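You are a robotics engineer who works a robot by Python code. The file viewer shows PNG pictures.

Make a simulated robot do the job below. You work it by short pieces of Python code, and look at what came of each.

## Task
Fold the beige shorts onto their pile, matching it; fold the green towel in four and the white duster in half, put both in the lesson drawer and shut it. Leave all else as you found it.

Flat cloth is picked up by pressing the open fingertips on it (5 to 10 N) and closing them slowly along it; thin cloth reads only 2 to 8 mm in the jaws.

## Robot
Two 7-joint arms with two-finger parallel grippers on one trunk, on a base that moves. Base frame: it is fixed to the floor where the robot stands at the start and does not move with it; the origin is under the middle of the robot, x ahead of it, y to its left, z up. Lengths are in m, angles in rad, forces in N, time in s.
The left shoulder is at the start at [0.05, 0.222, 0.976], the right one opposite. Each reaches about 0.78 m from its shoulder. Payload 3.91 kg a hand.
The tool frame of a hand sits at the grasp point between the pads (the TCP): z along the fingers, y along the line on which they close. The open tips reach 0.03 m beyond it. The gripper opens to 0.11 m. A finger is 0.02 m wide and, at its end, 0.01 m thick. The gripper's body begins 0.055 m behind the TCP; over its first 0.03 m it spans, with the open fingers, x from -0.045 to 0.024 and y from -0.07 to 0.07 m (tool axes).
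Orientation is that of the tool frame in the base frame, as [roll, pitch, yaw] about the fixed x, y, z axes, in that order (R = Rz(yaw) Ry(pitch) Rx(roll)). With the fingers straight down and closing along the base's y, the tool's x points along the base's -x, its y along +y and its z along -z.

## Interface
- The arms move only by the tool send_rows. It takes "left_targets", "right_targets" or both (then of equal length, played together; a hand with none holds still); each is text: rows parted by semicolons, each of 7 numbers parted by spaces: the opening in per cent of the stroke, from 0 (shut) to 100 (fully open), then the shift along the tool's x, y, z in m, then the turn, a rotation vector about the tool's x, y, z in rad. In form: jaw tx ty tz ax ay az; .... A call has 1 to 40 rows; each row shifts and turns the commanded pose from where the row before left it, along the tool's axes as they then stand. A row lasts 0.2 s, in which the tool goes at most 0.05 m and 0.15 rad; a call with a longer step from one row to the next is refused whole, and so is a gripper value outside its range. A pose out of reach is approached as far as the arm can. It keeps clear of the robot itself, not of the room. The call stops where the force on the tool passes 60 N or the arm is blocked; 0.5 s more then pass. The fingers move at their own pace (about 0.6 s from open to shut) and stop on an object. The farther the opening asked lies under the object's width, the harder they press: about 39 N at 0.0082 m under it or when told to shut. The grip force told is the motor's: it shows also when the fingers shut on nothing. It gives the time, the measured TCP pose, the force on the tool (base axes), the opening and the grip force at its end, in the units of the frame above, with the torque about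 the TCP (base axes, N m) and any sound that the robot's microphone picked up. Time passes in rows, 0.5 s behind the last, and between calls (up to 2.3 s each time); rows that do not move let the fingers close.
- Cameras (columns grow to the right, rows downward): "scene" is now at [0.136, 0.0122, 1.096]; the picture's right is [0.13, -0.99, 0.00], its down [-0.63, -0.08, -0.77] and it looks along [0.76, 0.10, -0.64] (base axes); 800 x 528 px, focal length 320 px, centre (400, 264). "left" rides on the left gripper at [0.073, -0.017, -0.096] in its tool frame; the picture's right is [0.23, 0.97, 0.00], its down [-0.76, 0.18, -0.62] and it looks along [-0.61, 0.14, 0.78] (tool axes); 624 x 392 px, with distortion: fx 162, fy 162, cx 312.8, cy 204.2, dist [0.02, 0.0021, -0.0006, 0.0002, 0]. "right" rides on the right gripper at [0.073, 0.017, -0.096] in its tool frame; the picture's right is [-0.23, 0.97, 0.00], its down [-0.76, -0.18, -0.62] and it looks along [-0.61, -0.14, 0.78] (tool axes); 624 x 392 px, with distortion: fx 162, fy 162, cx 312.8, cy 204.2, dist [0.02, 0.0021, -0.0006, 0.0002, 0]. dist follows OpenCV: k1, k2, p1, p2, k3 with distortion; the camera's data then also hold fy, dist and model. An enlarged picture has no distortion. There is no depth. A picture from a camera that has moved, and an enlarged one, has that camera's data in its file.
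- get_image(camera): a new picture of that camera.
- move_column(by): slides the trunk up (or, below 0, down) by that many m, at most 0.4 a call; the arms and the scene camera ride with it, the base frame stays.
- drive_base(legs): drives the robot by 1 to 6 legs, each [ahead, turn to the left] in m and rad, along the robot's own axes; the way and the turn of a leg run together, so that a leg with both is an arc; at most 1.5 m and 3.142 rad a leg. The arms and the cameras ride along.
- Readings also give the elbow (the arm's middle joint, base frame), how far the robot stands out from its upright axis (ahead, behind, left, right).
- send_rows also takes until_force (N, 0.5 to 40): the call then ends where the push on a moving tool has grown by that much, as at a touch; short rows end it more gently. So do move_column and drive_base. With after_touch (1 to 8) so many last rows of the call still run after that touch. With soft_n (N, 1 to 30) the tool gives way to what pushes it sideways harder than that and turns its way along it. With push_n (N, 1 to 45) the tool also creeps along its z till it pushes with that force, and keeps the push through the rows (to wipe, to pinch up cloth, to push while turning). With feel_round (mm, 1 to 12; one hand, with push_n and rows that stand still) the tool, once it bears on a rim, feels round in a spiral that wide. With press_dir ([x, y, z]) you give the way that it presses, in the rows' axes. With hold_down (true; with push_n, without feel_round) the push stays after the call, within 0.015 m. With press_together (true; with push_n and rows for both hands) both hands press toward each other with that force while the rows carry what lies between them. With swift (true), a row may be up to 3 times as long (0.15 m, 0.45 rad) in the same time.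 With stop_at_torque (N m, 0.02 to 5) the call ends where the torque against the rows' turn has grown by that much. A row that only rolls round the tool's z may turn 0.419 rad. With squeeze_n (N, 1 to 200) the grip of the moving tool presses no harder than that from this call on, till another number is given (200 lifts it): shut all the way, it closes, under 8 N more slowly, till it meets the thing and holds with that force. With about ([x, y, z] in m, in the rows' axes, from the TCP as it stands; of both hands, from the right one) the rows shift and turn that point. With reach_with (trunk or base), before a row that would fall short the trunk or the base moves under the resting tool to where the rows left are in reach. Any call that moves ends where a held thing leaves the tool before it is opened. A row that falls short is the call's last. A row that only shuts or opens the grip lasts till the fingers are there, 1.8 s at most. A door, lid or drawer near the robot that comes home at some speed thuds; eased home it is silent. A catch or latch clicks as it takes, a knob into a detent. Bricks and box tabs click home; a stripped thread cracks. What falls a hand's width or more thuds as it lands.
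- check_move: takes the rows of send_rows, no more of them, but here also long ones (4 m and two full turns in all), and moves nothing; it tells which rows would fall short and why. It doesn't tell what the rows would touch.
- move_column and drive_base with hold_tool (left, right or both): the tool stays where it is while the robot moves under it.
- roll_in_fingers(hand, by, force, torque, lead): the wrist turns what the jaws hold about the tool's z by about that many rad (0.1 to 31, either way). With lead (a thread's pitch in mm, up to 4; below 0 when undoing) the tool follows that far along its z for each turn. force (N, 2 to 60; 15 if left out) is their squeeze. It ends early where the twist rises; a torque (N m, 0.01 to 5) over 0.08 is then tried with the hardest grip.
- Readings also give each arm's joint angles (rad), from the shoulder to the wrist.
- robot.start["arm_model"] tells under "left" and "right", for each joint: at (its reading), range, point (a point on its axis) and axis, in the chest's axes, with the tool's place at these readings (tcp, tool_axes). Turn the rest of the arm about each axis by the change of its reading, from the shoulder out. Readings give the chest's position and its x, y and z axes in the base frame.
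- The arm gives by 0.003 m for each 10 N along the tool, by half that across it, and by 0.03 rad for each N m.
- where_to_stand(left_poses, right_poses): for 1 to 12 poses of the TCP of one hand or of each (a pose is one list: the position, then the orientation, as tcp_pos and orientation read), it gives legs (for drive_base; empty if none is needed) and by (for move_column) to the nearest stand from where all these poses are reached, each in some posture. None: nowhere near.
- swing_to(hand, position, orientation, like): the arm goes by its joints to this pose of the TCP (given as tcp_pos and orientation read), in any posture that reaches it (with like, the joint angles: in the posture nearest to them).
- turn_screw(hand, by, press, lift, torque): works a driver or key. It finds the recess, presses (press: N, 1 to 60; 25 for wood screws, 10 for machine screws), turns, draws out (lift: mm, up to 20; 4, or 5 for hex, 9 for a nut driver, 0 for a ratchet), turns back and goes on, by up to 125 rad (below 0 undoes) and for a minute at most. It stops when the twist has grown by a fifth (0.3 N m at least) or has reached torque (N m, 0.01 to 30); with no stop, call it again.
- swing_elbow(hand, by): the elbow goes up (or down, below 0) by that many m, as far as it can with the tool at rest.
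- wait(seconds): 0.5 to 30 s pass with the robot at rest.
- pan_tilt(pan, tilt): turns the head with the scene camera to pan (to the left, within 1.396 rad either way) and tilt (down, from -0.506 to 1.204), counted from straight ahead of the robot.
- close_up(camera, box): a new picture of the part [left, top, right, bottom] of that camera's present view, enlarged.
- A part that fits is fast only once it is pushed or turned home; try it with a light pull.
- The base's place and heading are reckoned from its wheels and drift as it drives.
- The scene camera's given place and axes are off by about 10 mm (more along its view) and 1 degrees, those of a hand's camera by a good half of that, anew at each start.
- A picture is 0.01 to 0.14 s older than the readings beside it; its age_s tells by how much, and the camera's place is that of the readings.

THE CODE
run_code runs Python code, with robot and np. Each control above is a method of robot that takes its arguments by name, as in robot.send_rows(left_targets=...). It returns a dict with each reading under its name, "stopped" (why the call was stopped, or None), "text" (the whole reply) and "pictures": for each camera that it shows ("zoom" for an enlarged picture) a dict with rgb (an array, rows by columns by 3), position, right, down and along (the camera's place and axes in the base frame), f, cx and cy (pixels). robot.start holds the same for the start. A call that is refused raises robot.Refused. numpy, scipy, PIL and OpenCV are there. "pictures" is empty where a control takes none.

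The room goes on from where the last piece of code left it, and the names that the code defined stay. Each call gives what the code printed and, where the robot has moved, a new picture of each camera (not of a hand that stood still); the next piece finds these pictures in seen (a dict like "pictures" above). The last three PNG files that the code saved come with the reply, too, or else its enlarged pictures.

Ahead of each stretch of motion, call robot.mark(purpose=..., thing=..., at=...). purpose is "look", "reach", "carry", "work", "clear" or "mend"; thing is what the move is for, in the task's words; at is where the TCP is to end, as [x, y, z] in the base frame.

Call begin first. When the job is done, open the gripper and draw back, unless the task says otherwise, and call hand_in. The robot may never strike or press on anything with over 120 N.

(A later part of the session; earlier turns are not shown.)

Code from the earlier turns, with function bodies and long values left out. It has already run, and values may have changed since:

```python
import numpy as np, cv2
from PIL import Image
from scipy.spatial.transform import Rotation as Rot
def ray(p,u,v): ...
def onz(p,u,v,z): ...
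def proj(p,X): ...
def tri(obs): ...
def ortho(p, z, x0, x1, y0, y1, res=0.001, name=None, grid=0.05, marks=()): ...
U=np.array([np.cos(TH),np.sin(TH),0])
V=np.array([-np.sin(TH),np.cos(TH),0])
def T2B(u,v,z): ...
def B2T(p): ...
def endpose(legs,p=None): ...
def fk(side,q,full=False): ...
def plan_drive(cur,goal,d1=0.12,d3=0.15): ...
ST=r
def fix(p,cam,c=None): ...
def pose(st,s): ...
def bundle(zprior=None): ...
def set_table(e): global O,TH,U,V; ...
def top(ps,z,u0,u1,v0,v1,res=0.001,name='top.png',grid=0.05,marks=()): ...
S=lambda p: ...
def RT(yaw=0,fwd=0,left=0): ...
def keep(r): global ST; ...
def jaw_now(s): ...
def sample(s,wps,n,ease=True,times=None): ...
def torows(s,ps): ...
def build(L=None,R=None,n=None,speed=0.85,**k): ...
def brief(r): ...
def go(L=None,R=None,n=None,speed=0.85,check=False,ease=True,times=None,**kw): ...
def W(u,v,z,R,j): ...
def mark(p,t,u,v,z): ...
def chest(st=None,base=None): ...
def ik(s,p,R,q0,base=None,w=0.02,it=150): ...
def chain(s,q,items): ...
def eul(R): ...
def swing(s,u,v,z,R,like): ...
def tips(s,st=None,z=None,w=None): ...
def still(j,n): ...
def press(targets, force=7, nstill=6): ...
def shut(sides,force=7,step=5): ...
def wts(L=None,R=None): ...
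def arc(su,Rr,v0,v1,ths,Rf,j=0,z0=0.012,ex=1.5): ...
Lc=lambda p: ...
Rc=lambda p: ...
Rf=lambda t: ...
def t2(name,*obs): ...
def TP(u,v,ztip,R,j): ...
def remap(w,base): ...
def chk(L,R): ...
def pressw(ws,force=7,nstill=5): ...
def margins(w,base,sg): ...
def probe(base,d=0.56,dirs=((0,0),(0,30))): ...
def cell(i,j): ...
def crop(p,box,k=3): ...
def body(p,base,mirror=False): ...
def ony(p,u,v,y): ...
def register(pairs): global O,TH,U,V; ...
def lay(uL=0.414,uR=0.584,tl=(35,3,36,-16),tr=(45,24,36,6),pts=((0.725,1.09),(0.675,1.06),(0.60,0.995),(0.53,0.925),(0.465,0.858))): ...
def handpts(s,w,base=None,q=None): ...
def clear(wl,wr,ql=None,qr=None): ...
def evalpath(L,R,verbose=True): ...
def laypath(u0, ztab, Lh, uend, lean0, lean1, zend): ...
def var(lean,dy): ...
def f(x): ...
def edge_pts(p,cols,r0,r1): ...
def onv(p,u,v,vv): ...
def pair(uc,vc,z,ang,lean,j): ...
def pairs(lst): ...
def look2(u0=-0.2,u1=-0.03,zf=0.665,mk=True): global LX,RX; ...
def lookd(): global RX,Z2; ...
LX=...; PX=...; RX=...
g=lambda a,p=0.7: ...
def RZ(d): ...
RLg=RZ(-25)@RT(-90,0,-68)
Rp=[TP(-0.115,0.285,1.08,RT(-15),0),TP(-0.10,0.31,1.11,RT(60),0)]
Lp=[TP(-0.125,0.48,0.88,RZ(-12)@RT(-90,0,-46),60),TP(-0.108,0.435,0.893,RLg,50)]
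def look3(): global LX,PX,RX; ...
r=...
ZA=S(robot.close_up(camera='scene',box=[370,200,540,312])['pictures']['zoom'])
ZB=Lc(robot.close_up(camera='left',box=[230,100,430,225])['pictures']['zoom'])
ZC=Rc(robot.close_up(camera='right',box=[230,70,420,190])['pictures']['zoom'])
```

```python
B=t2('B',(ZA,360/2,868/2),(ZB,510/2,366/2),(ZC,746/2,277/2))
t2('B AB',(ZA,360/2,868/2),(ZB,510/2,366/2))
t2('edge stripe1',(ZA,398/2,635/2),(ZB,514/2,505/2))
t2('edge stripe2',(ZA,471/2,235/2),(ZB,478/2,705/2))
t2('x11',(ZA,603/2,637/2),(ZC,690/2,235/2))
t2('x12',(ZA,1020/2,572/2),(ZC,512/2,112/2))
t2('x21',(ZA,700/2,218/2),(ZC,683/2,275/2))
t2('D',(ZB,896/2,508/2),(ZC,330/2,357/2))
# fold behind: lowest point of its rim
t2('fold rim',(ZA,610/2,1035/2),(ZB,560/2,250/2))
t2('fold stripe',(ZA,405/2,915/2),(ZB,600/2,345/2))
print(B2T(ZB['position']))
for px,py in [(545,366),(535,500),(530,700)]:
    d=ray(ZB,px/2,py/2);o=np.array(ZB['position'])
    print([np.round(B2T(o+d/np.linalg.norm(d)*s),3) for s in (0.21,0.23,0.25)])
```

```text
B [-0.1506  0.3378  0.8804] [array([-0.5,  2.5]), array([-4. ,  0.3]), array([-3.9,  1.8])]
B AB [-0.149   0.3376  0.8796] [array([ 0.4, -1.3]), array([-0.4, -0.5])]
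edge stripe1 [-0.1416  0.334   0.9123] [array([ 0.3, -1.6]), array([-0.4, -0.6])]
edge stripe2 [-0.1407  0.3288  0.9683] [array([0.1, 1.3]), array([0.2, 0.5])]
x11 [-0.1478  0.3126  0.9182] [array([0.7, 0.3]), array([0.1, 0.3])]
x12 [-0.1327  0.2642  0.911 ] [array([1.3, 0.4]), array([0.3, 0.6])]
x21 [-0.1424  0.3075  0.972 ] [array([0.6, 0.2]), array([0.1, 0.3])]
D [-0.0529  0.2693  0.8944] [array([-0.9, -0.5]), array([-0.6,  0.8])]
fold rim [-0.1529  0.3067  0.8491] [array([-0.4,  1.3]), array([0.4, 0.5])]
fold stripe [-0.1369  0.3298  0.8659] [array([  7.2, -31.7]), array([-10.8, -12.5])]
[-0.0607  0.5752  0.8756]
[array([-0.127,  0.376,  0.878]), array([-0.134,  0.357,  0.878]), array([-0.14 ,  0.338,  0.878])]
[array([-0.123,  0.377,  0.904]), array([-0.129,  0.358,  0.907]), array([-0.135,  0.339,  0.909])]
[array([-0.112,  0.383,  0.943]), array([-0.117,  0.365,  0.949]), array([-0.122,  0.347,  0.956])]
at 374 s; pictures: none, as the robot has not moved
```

```python
def tv(d): return np.array([d@U,d@V,d[2]])
zd=tv(RLg[:,2]);nd=tv(RLg[:,1]);nd=nd*np.sign(nd[0]);print(zd,nd)
E=np.array([-0.146,0.336,0.899])
Tg=E+(0.005-0.0165)*nd+0.025*zd
pre=Tg-0.047*zd
mark('mend','white duster',*(Tg-0.03*zd))
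r=go([TP(*pre,RLg,30)],None,n=5)
ZA=S(robot.close_up(camera='scene',box=[340,210,510,322])['pictures']['zoom'])
Image.fromarray(ZA['rgb']).resize((1600,1056),Image.LANCZOS).save('a.png')
ZB=Lc(robot.close_up(camera='left',box=[230,100,430,225])['pictures']['zoom'])
Image.fromarray(ZB['rgb']).resize((1248,776),Image.LANCZOS).save('b.png')
ZC=Rc(robot.close_up(camera='right',box=[260,80,420,180])['pictures']['zoom'])
Image.fromarray(ZC['rgb']).resize((1248,776),Image.LANCZOS).save('c.png')
```

```text
[-0.3918 -0.8403 -0.3746] [ 0.9063 -0.4226 -0.    ]
t 375.8 stopped None
left [-0.1362  0.384   0.9182] z-axis [-0.399 -0.839 -0.37 ] F [1.4, 1.3, -0.3] w 0.0331 gf 0.0 q [1.012, 0.78, -1.077, 1.88, 2.274, -1.15, -1.164]
right [-0.1     0.3099  1.1395] z-axis [-0.     0.003 -1.   ] F [-0.2, -2.4, -1.0] w 0.0024 gf 39.0 q [2.182, 0.286, -1.459, 1.4, -1.011, 1.918, -2.962]
base [-0.4858  0.3583] -0.023 chest z 1.0521 out [0.48, 0.29, 0.49, 0.35]
  > left joints allow a turn about the tool's z of: [2.094, -4.538]
  > stops so far: 1
at 376 s; pictures: scene, left, a.png, b.png, c.png
```

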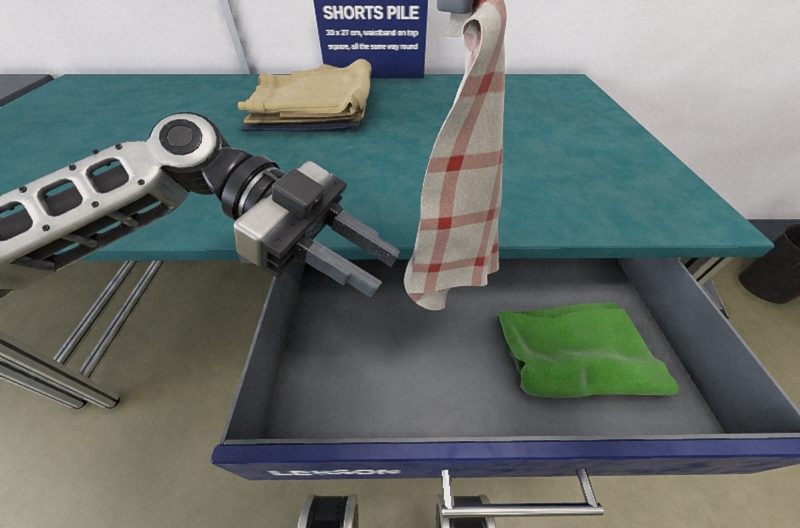

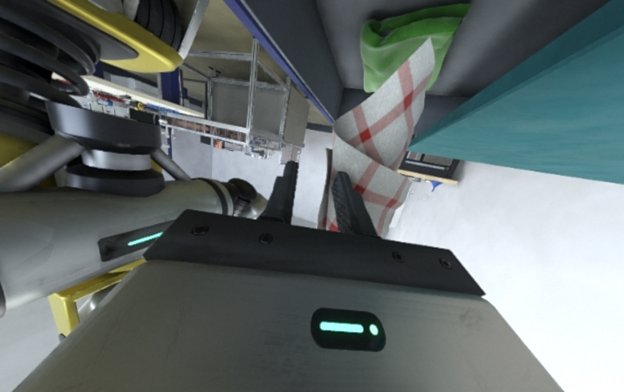

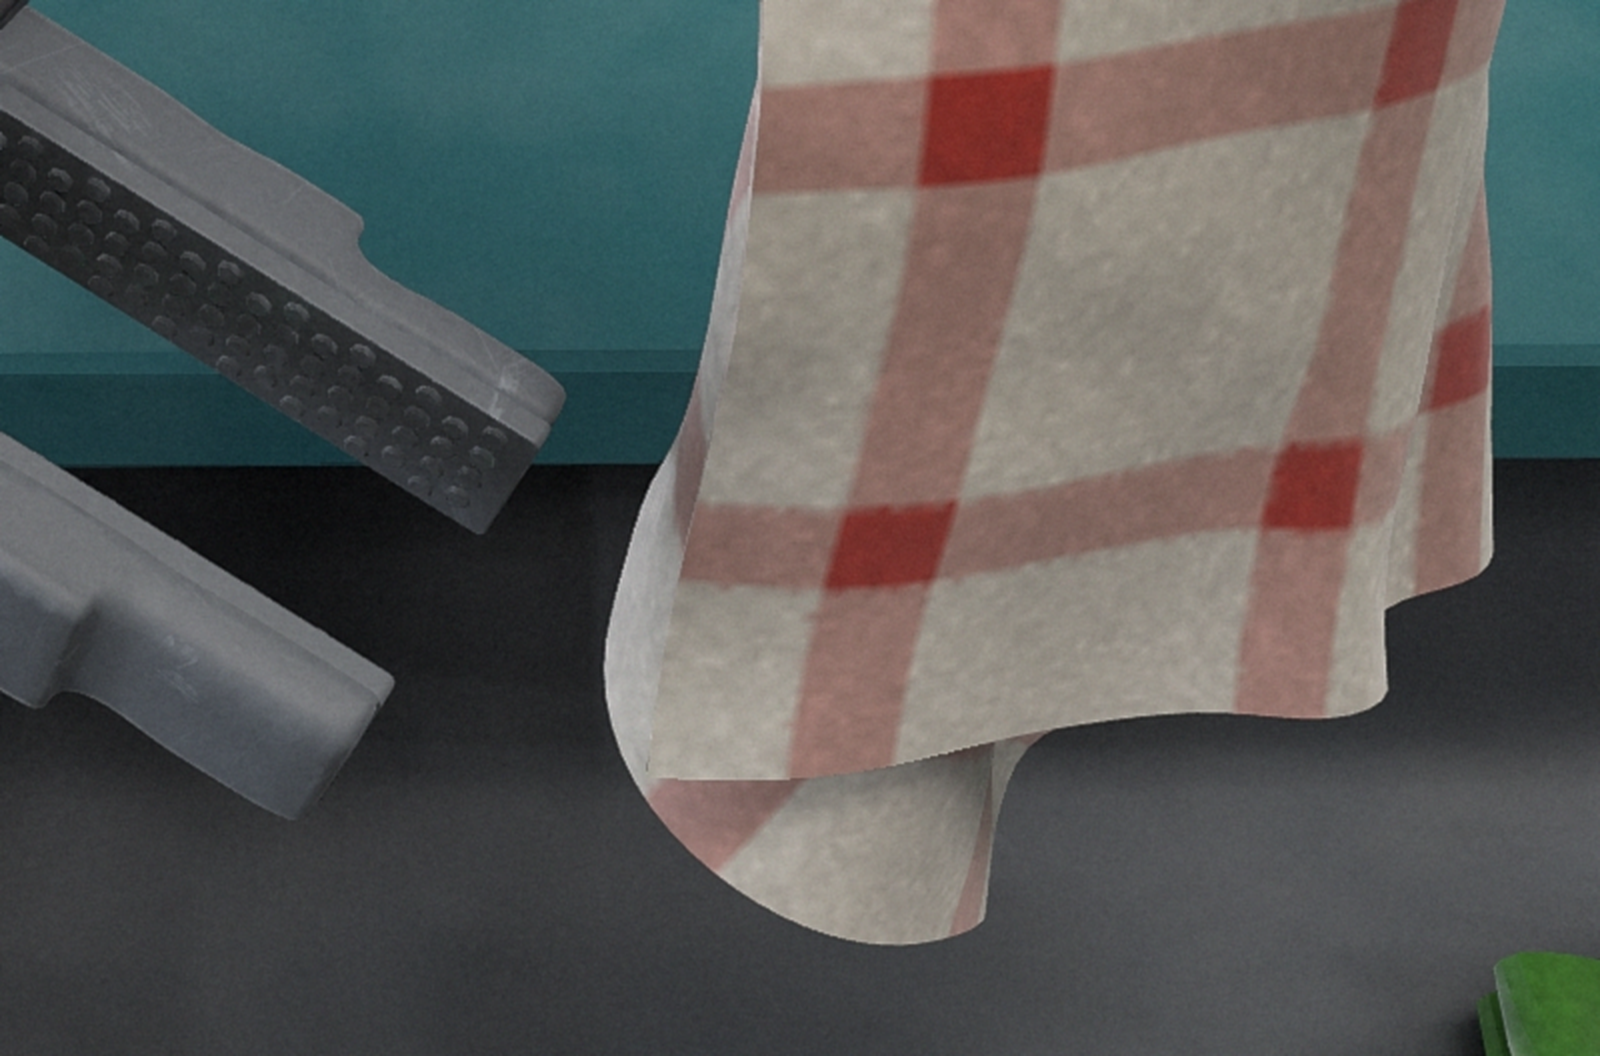

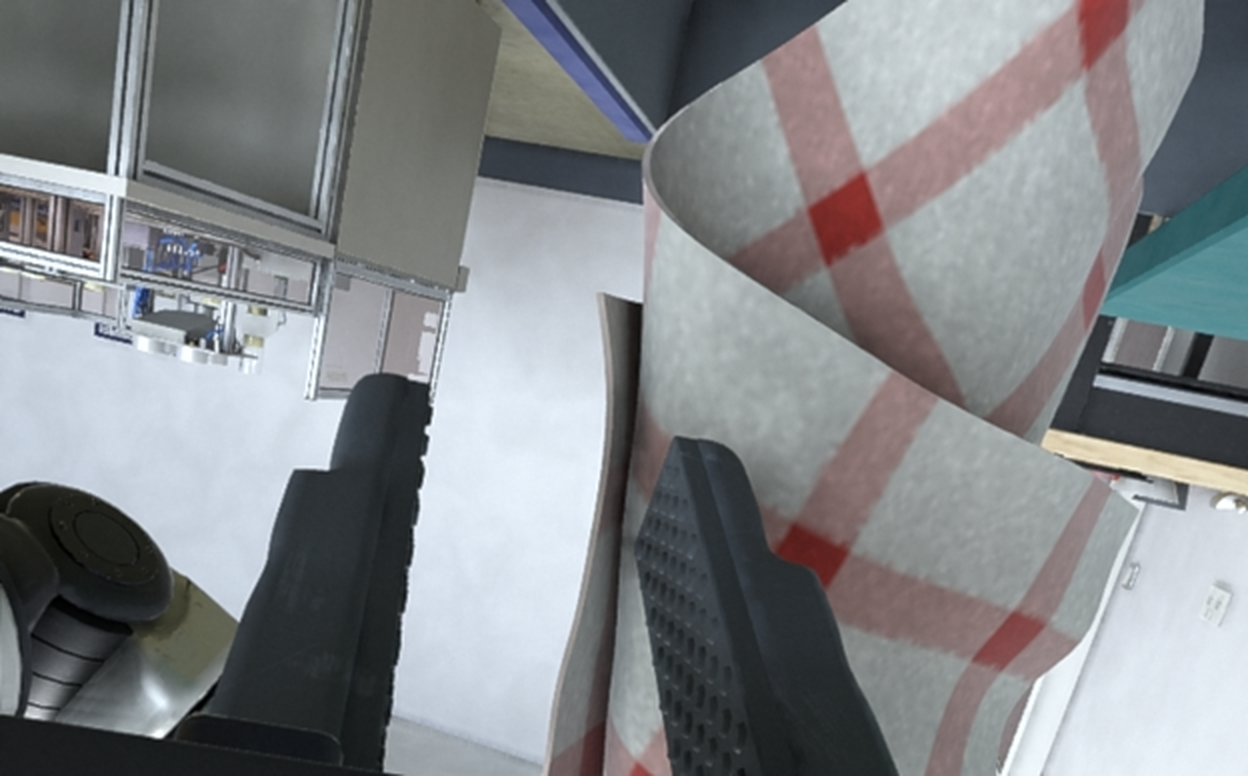

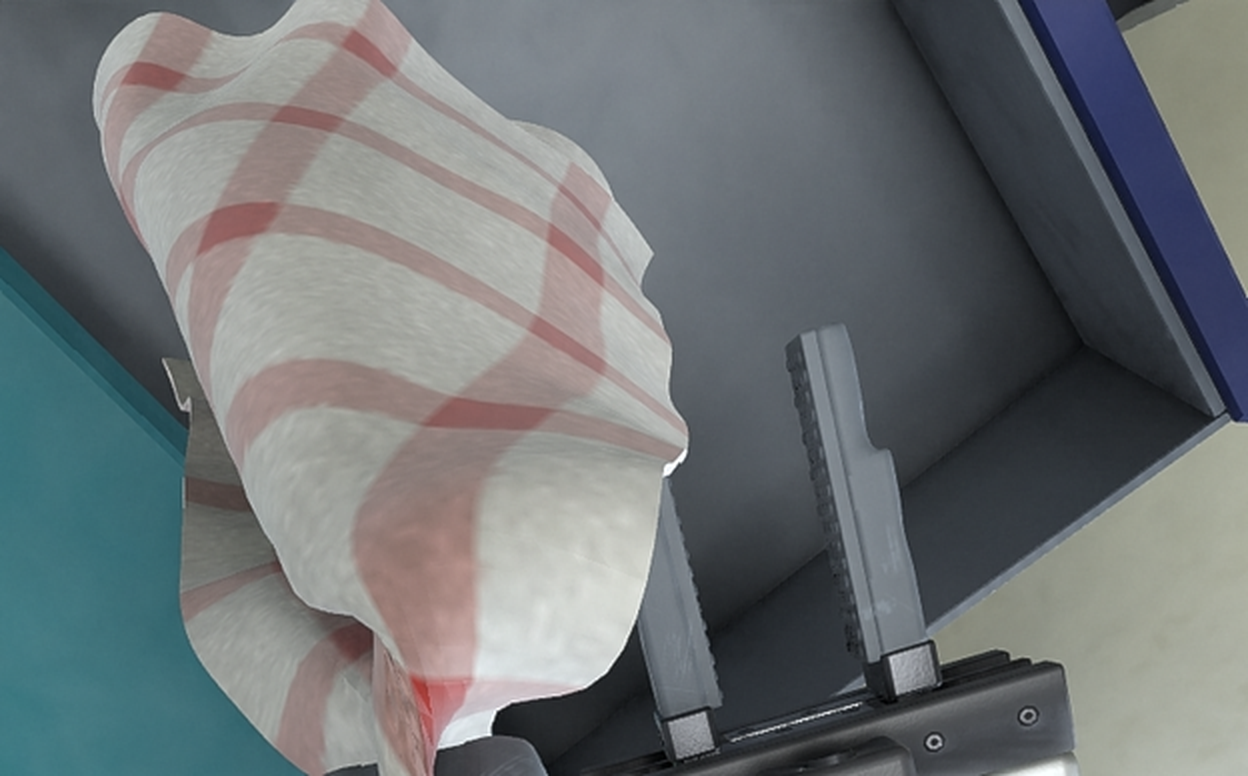

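```python
pL,RL=pose(ST,'left')
def intool(n,*obs):
    X,res=tri(list(obs));print(n,np.round(RL.T@(X-pL),4),B2T(X),np.round(np.abs(np.array(res)).max(),1))
intool('B',(ZA,647/2,778/2),(ZB,598/2,293/2))
intool('stripe',(ZA,688/2,540/2),(ZB,596/2,515/2))
intool('inner tip low',(ZA,483/2,535/2),(ZB,675/2,437/2))
intool('inner tip up',(ZA,540/2,447/2),(ZB,635/2,545/2))
intool('nose x',(ZA,690/2,440/2),(ZB,650/2,450/2))
```

```text
B [0.0186 0.0086 0.059 ] [-0.1491  0.337   0.8791] 1.4
stripe [-0.0133  0.0165  0.0468] [-0.1421  0.3332  0.9132] 2.4
inner tip low [0.0119 0.02   0.0281] [-0.1275  0.3558  0.8968] 0.2
inner tip up [-0.007   0.0203  0.0283] [-0.1303  0.3492  0.9142] 1.5
nose x [-0.0044  0.0272  0.0451] [-0.1303  0.333   0.9056] 30.2
at 376 s; pictures: none, as the robot has not moved
```

```python
r=go([(pL+RL@[0.0,0.0005,0.049],RL,30)],None,n=6)
def look4():
    global ZA,ZB,ZC
    ZA=S(robot.close_up(camera='scene',box=[340,210,510,322])['pictures']['zoom'])
    Image.fromarray(ZA['rgb']).resize((1600,1056),Image.LANCZOS).save('a.png')
    ZB=Lc(robot.close_up(camera='left',box=[230,100,430,225])['pictures']['zoom'])
    Image.fromarray(ZB['rgb']).resize((1248,776),Image.LANCZOS).save('b.png')
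    ZC=Rc(robot.close_up(camera='right',box=[260,80,420,180])['pictures']['zoom'])
    Image.fromarray(ZC['rgb']).resize((1248,776),Image.LANCZOS).save('c.png')
look4()
```

```text
t 377.4 stopped None
left [-0.155   0.3433  0.8999] z-axis [-0.397 -0.84  -0.37 ] F [2.0, 1.5, -0.1] w 0.0331 gf 0.1 q [0.986, 0.693, -1.131, 1.916, 2.168, -1.045, -1.103]
right [-0.1     0.3099  1.1395] z-axis [-0.     0.003 -1.   ] F [-0.2, -2.4, -1.0] w 0.0024 gf 39.2 q [2.182, 0.286, -1.459, 1.4, -1.011, 1.918, -2.962]
base [-0.4858  0.3583] -0.023 chest z 1.0521 out [0.46, 0.29, 0.47, 0.35]
  > left joints allow a turn about the tool's z of: [2.094, -4.538]
  > stops so far: 1
at 378 s; pictures: scene, left, a.png, b.png, c.png
```

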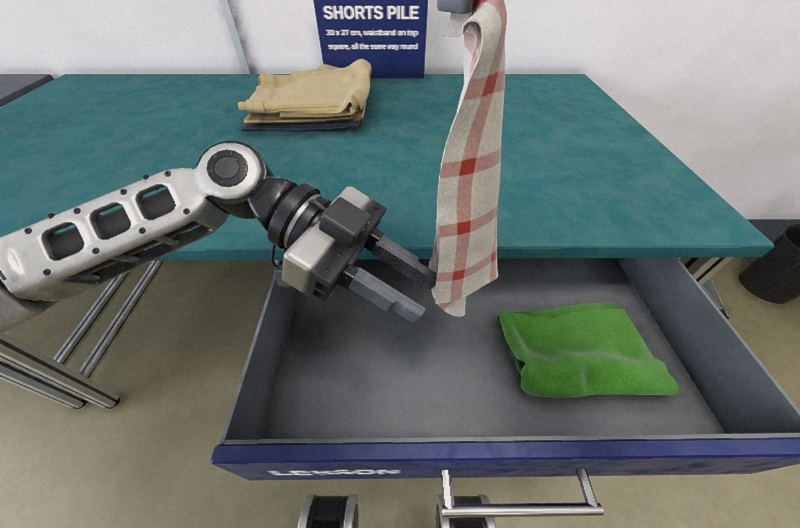

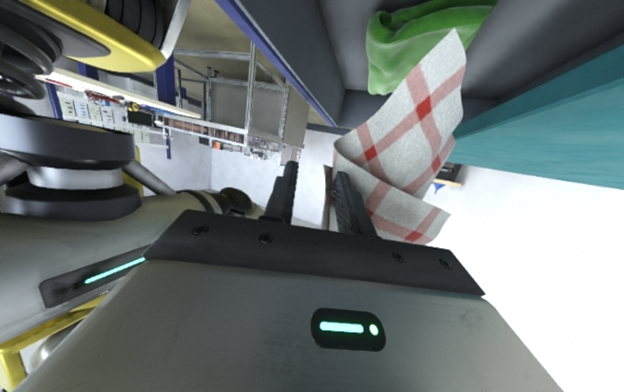

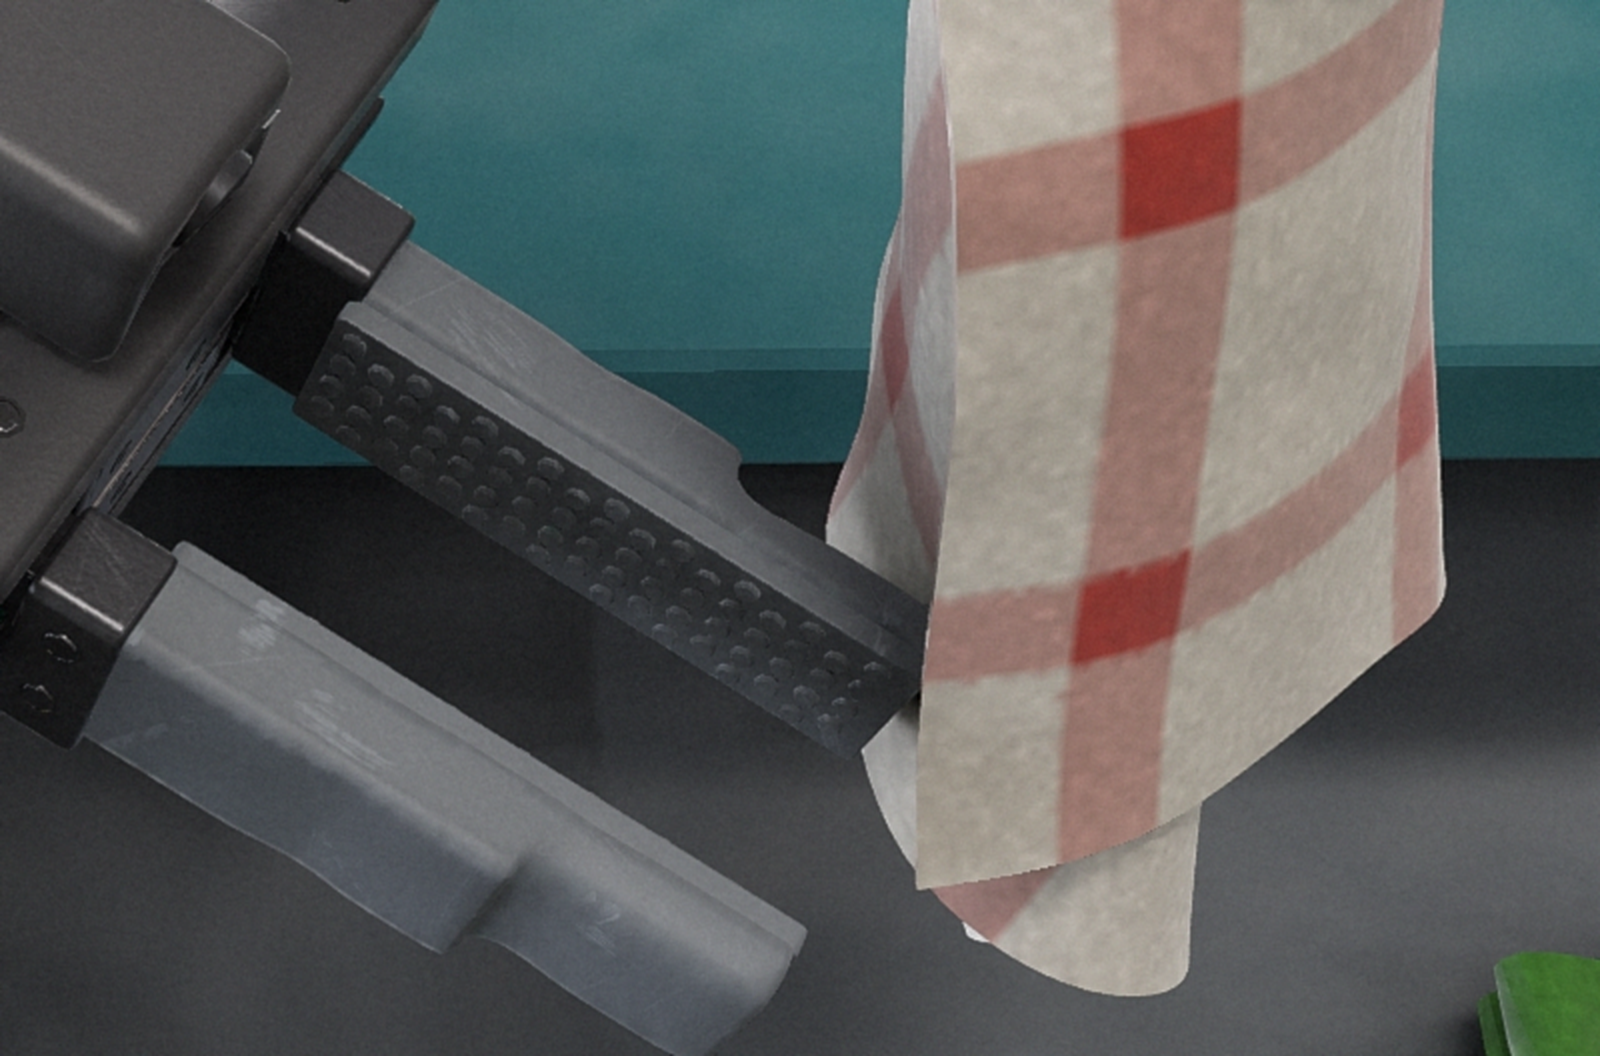

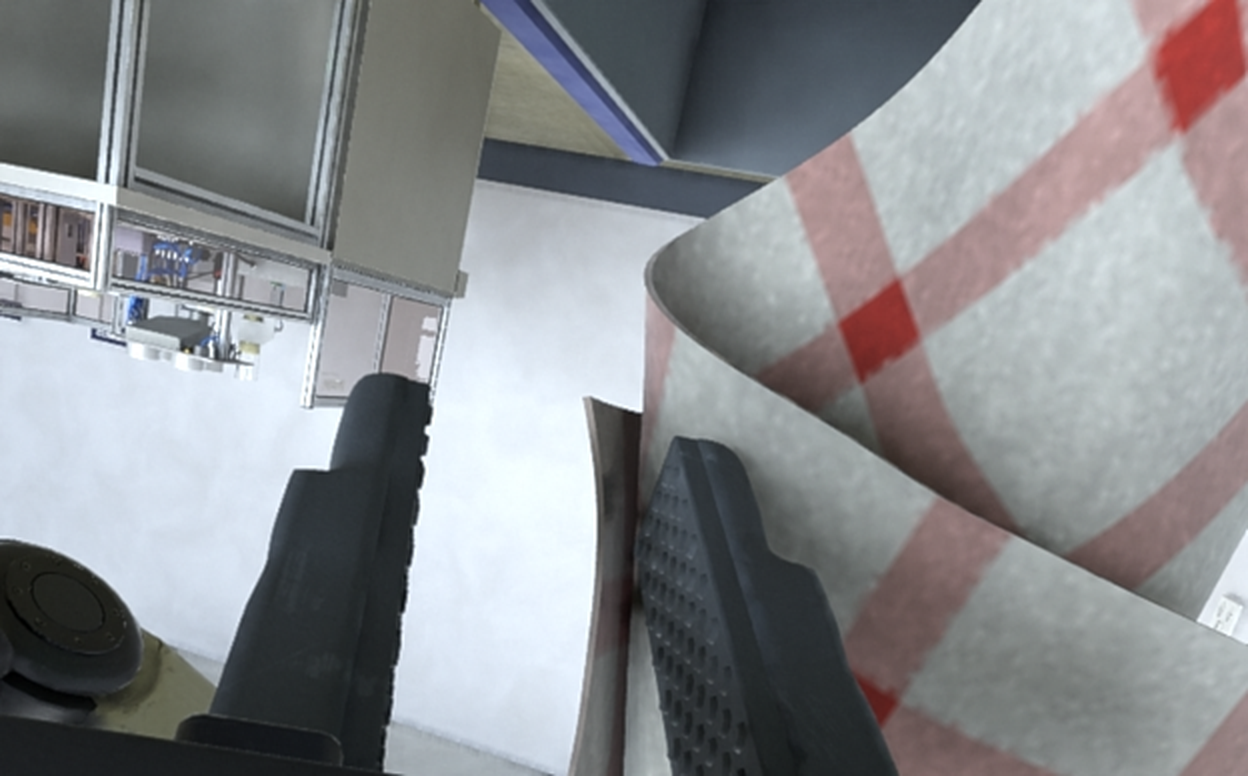

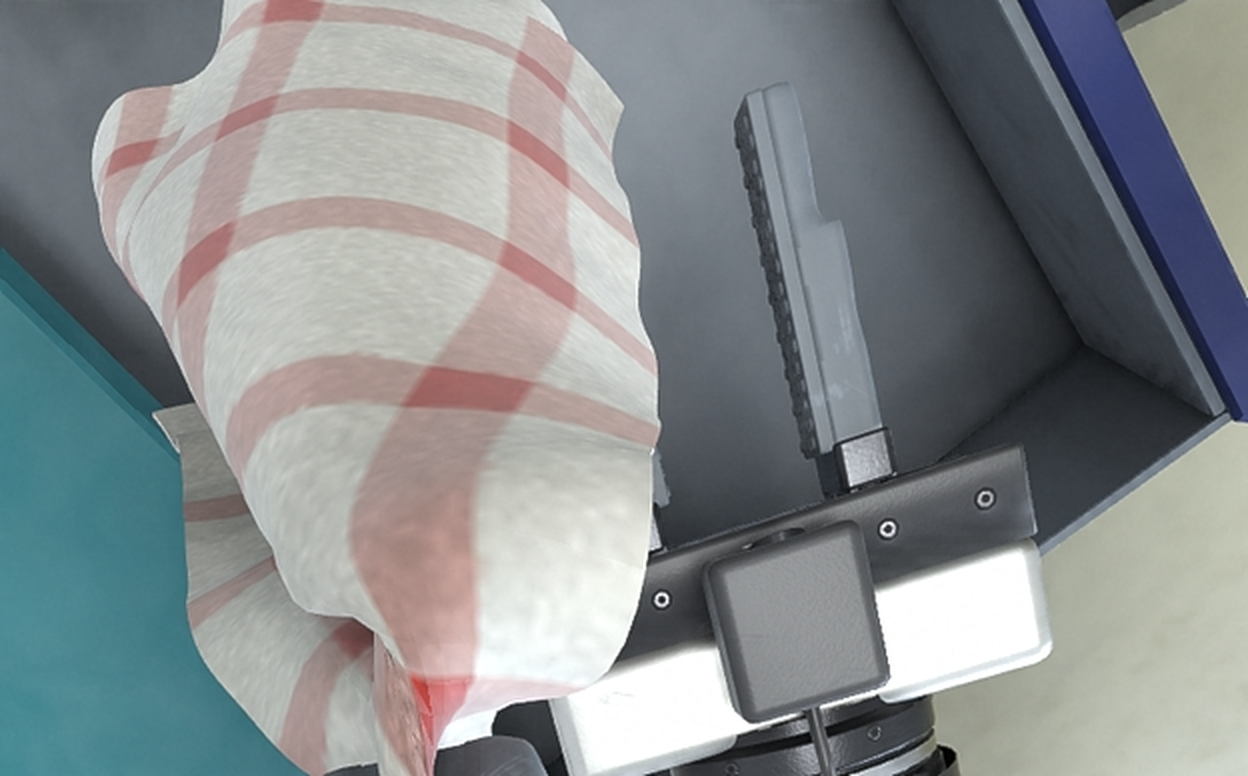

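```python
pL,RL=pose(ST,'left')
intool('B',(ZA,916/2,888/2),(ZB,585/2,397/2))
intool('stripe',(ZA,927/2,640/2),(ZB,592/2,615/2))
intool('x11',(ZA,1132/2,607/2),(ZC,545/2,65/2))
intool('inner tip low',(ZA,856/2,762/2),(ZB,675/2,437/2))
intool('rim',(ZA,1130/2,993/2),(ZB,660/2,250/2))
intool('rim stripe',(ZA,965/2,912/2),(ZB,655/2,300/2))
print(tv(RL[:,0]),tv(RL[:,1]),tv(RL[:,2]))
```

```text
B [0.0085 0.0084 0.0423] [-0.1628  0.307   0.8764] 1.6
stripe [-0.0194  0.0168  0.0258] [-0.1531  0.3079  0.9084] 0.2
x11 [-0.0362  0.0218  0.0406] [-0.1571  0.2878  0.9185] 0.6
inner tip low [0.0109 0.0204 0.0303] [-0.1468  0.3127  0.8786] 1.4
rim [0.022  0.0201 0.0745] [-0.1629  0.2795  0.8519] 3.3
rim stripe [0.0212 0.0169 0.052 ] [-0.1569  0.2995  0.861 ] 2.3
[ 0.1587  0.334  -0.9291] [ 0.9039 -0.4277  0.0006] [-0.3972 -0.8399 -0.3698]
at 378 s; pictures: none, as the robot has not moved
```

```python
r=go([(pL+RL@[0.0,-0.02,0.002],RL,30)],None,n=4)
look4()
```

```text
t 379.4 stopped None
left [-0.1738  0.3499  0.8992] z-axis [-0.397 -0.841 -0.368] F [0.7, 0.7, -0.6] w 0.0331 gf 0.0 q [0.96, 0.74, -1.127, 2.0, 2.154, -1.016, -1.08]
right [-0.1001  0.3099  1.1395] z-axis [-0.     0.003 -1.   ] F [-0.2, -2.4, -1.0] w 0.0024 gf 38.5 q [2.182, 0.286, -1.459, 1.4, -1.011, 1.918, -2.962]
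base [-0.4858  0.3583] -0.023 chest z 1.0521 out [0.45, 0.29, 0.48, 0.35]
  > left joints allow a turn about the tool's z of: [2.094, -4.538]
  > stops so far: 1
at 384 s; pictures: scene, left, a.png, b.png, c.png
```

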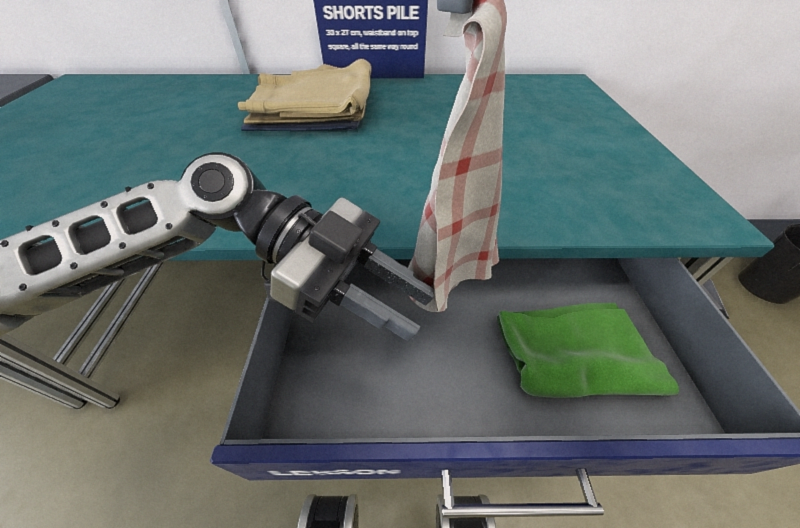

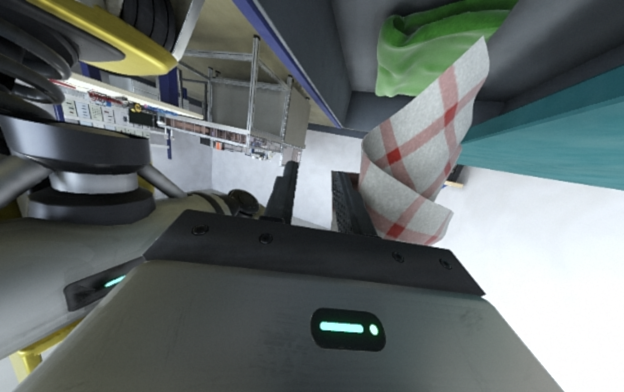

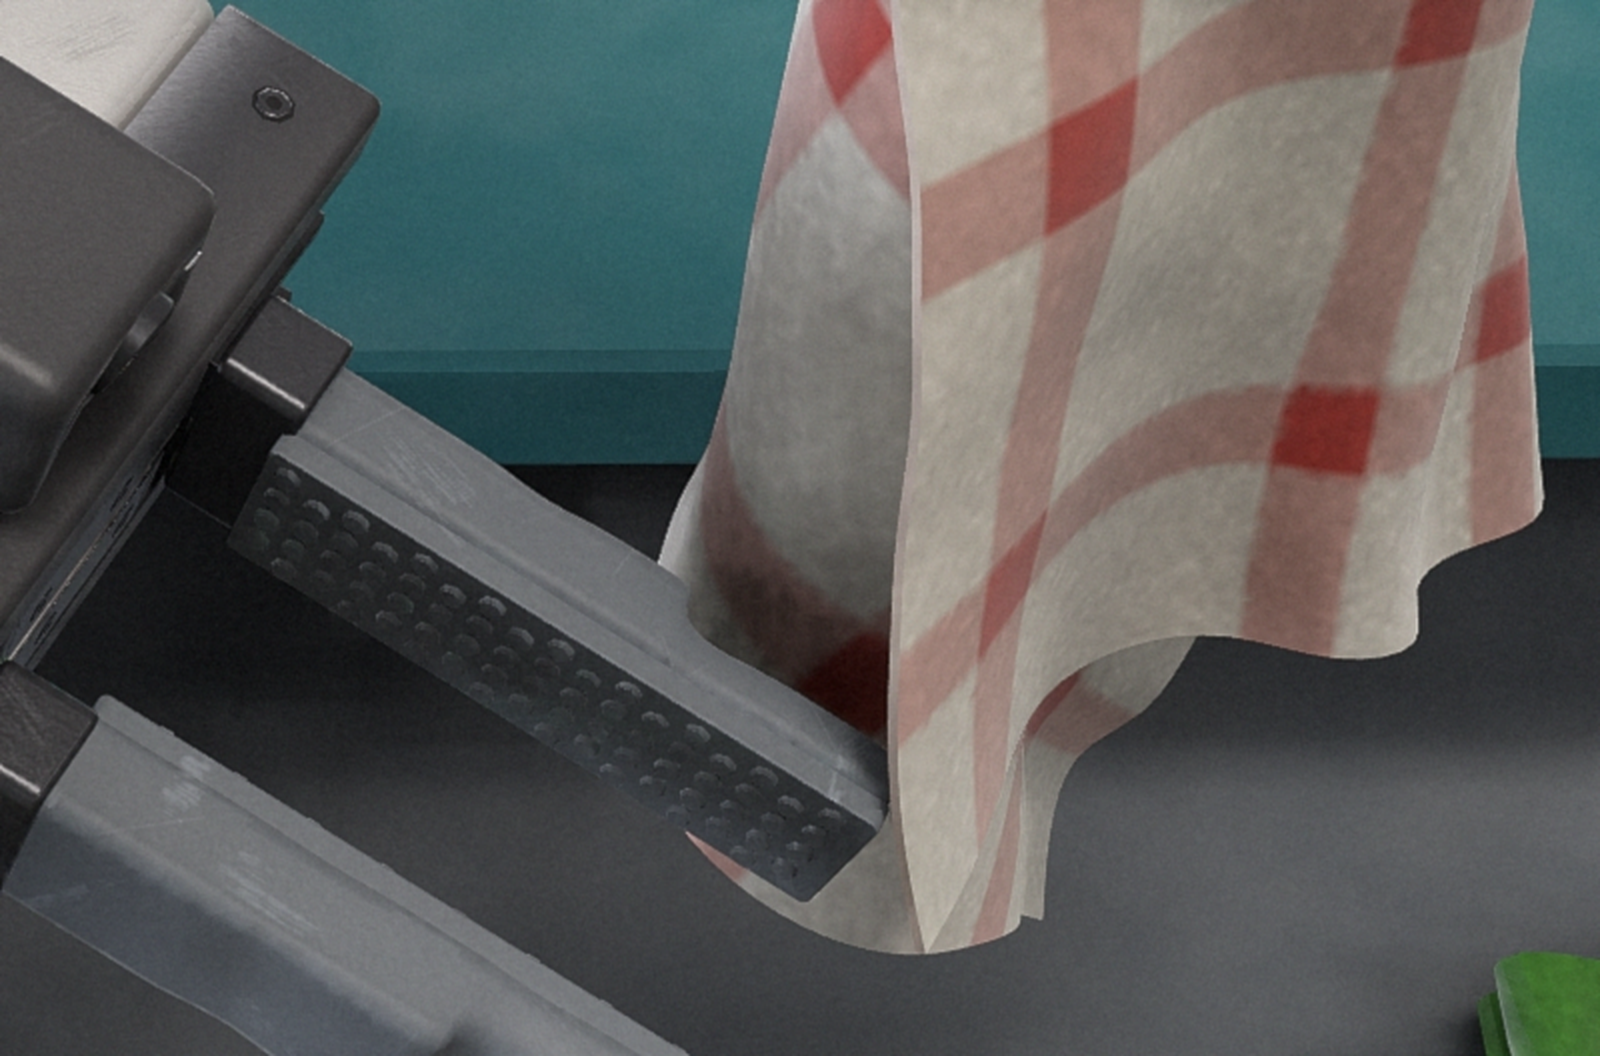

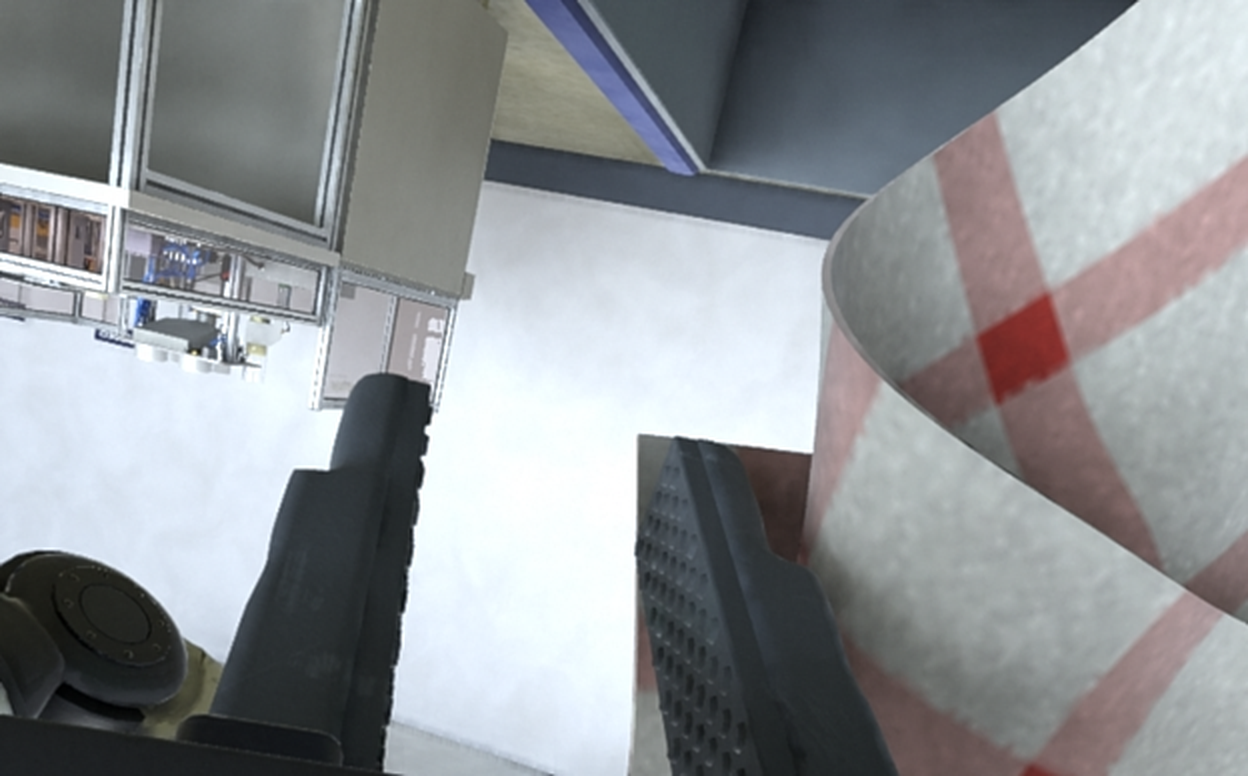

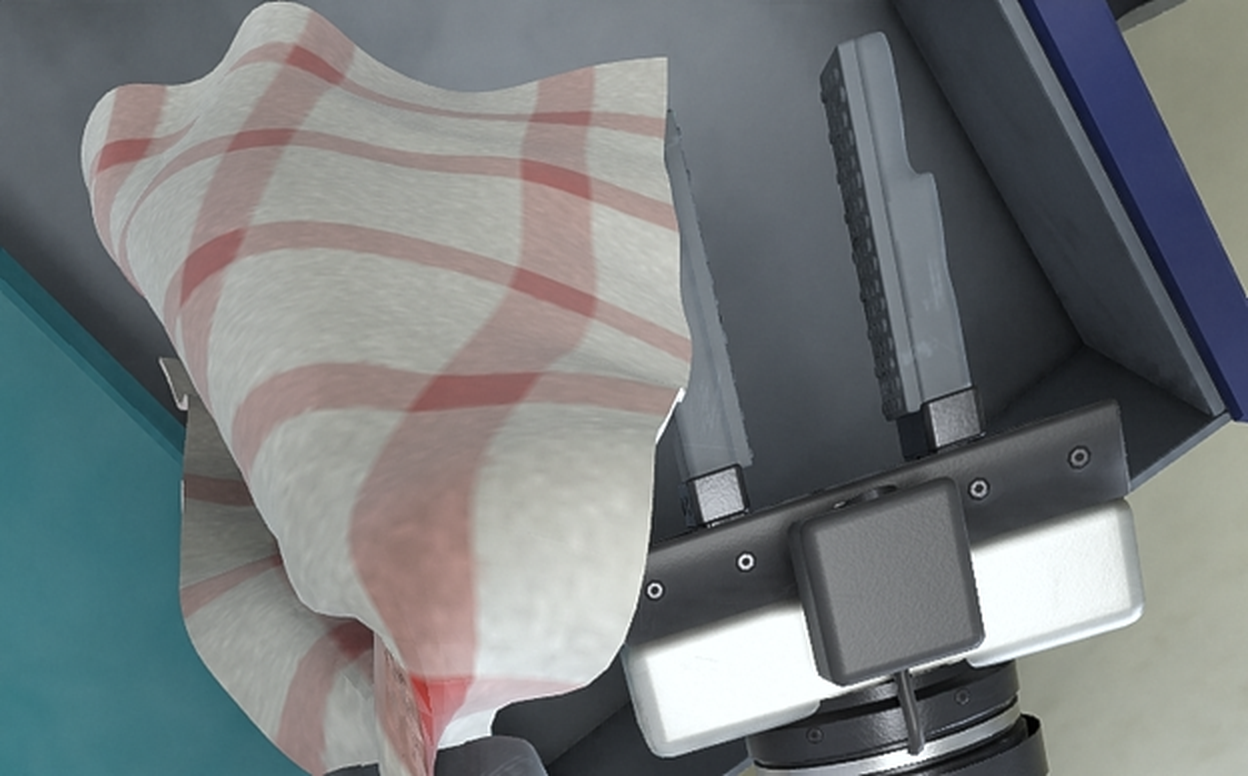

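```python
pL,RL=pose(ST,'left')
r=go([(pL+RL@[0.0,0.022,-0.003],RL,30)],None,n=4)
look4()
```

```text
t 385.0 stopped None
left [-0.1526  0.3432  0.9011] z-axis [-0.399 -0.84  -0.368] F [2.2, -0.3, -2.7] w 0.0331 gf 0.0 q [1.005, 0.693, -1.145, 1.908, 2.183, -1.042, -1.108]
right [-0.1     0.3098  1.1397] z-axis [-0.     0.003 -1.   ] F [-0.4, -2.2, -1.0] w 0.0024 gf 39.6 q [2.183, 0.284, -1.457, 1.396, -1.009, 1.922, -2.962]
base [-0.4858  0.3583] -0.023 chest z 1.0513 out [0.46, 0.29, 0.47, 0.35]
  > left joints allow a turn about the tool's z of: [2.094, -4.538]
  > stops so far: 1
at 385 s; pictures: scene, left, a.png, b.png, c.png
```

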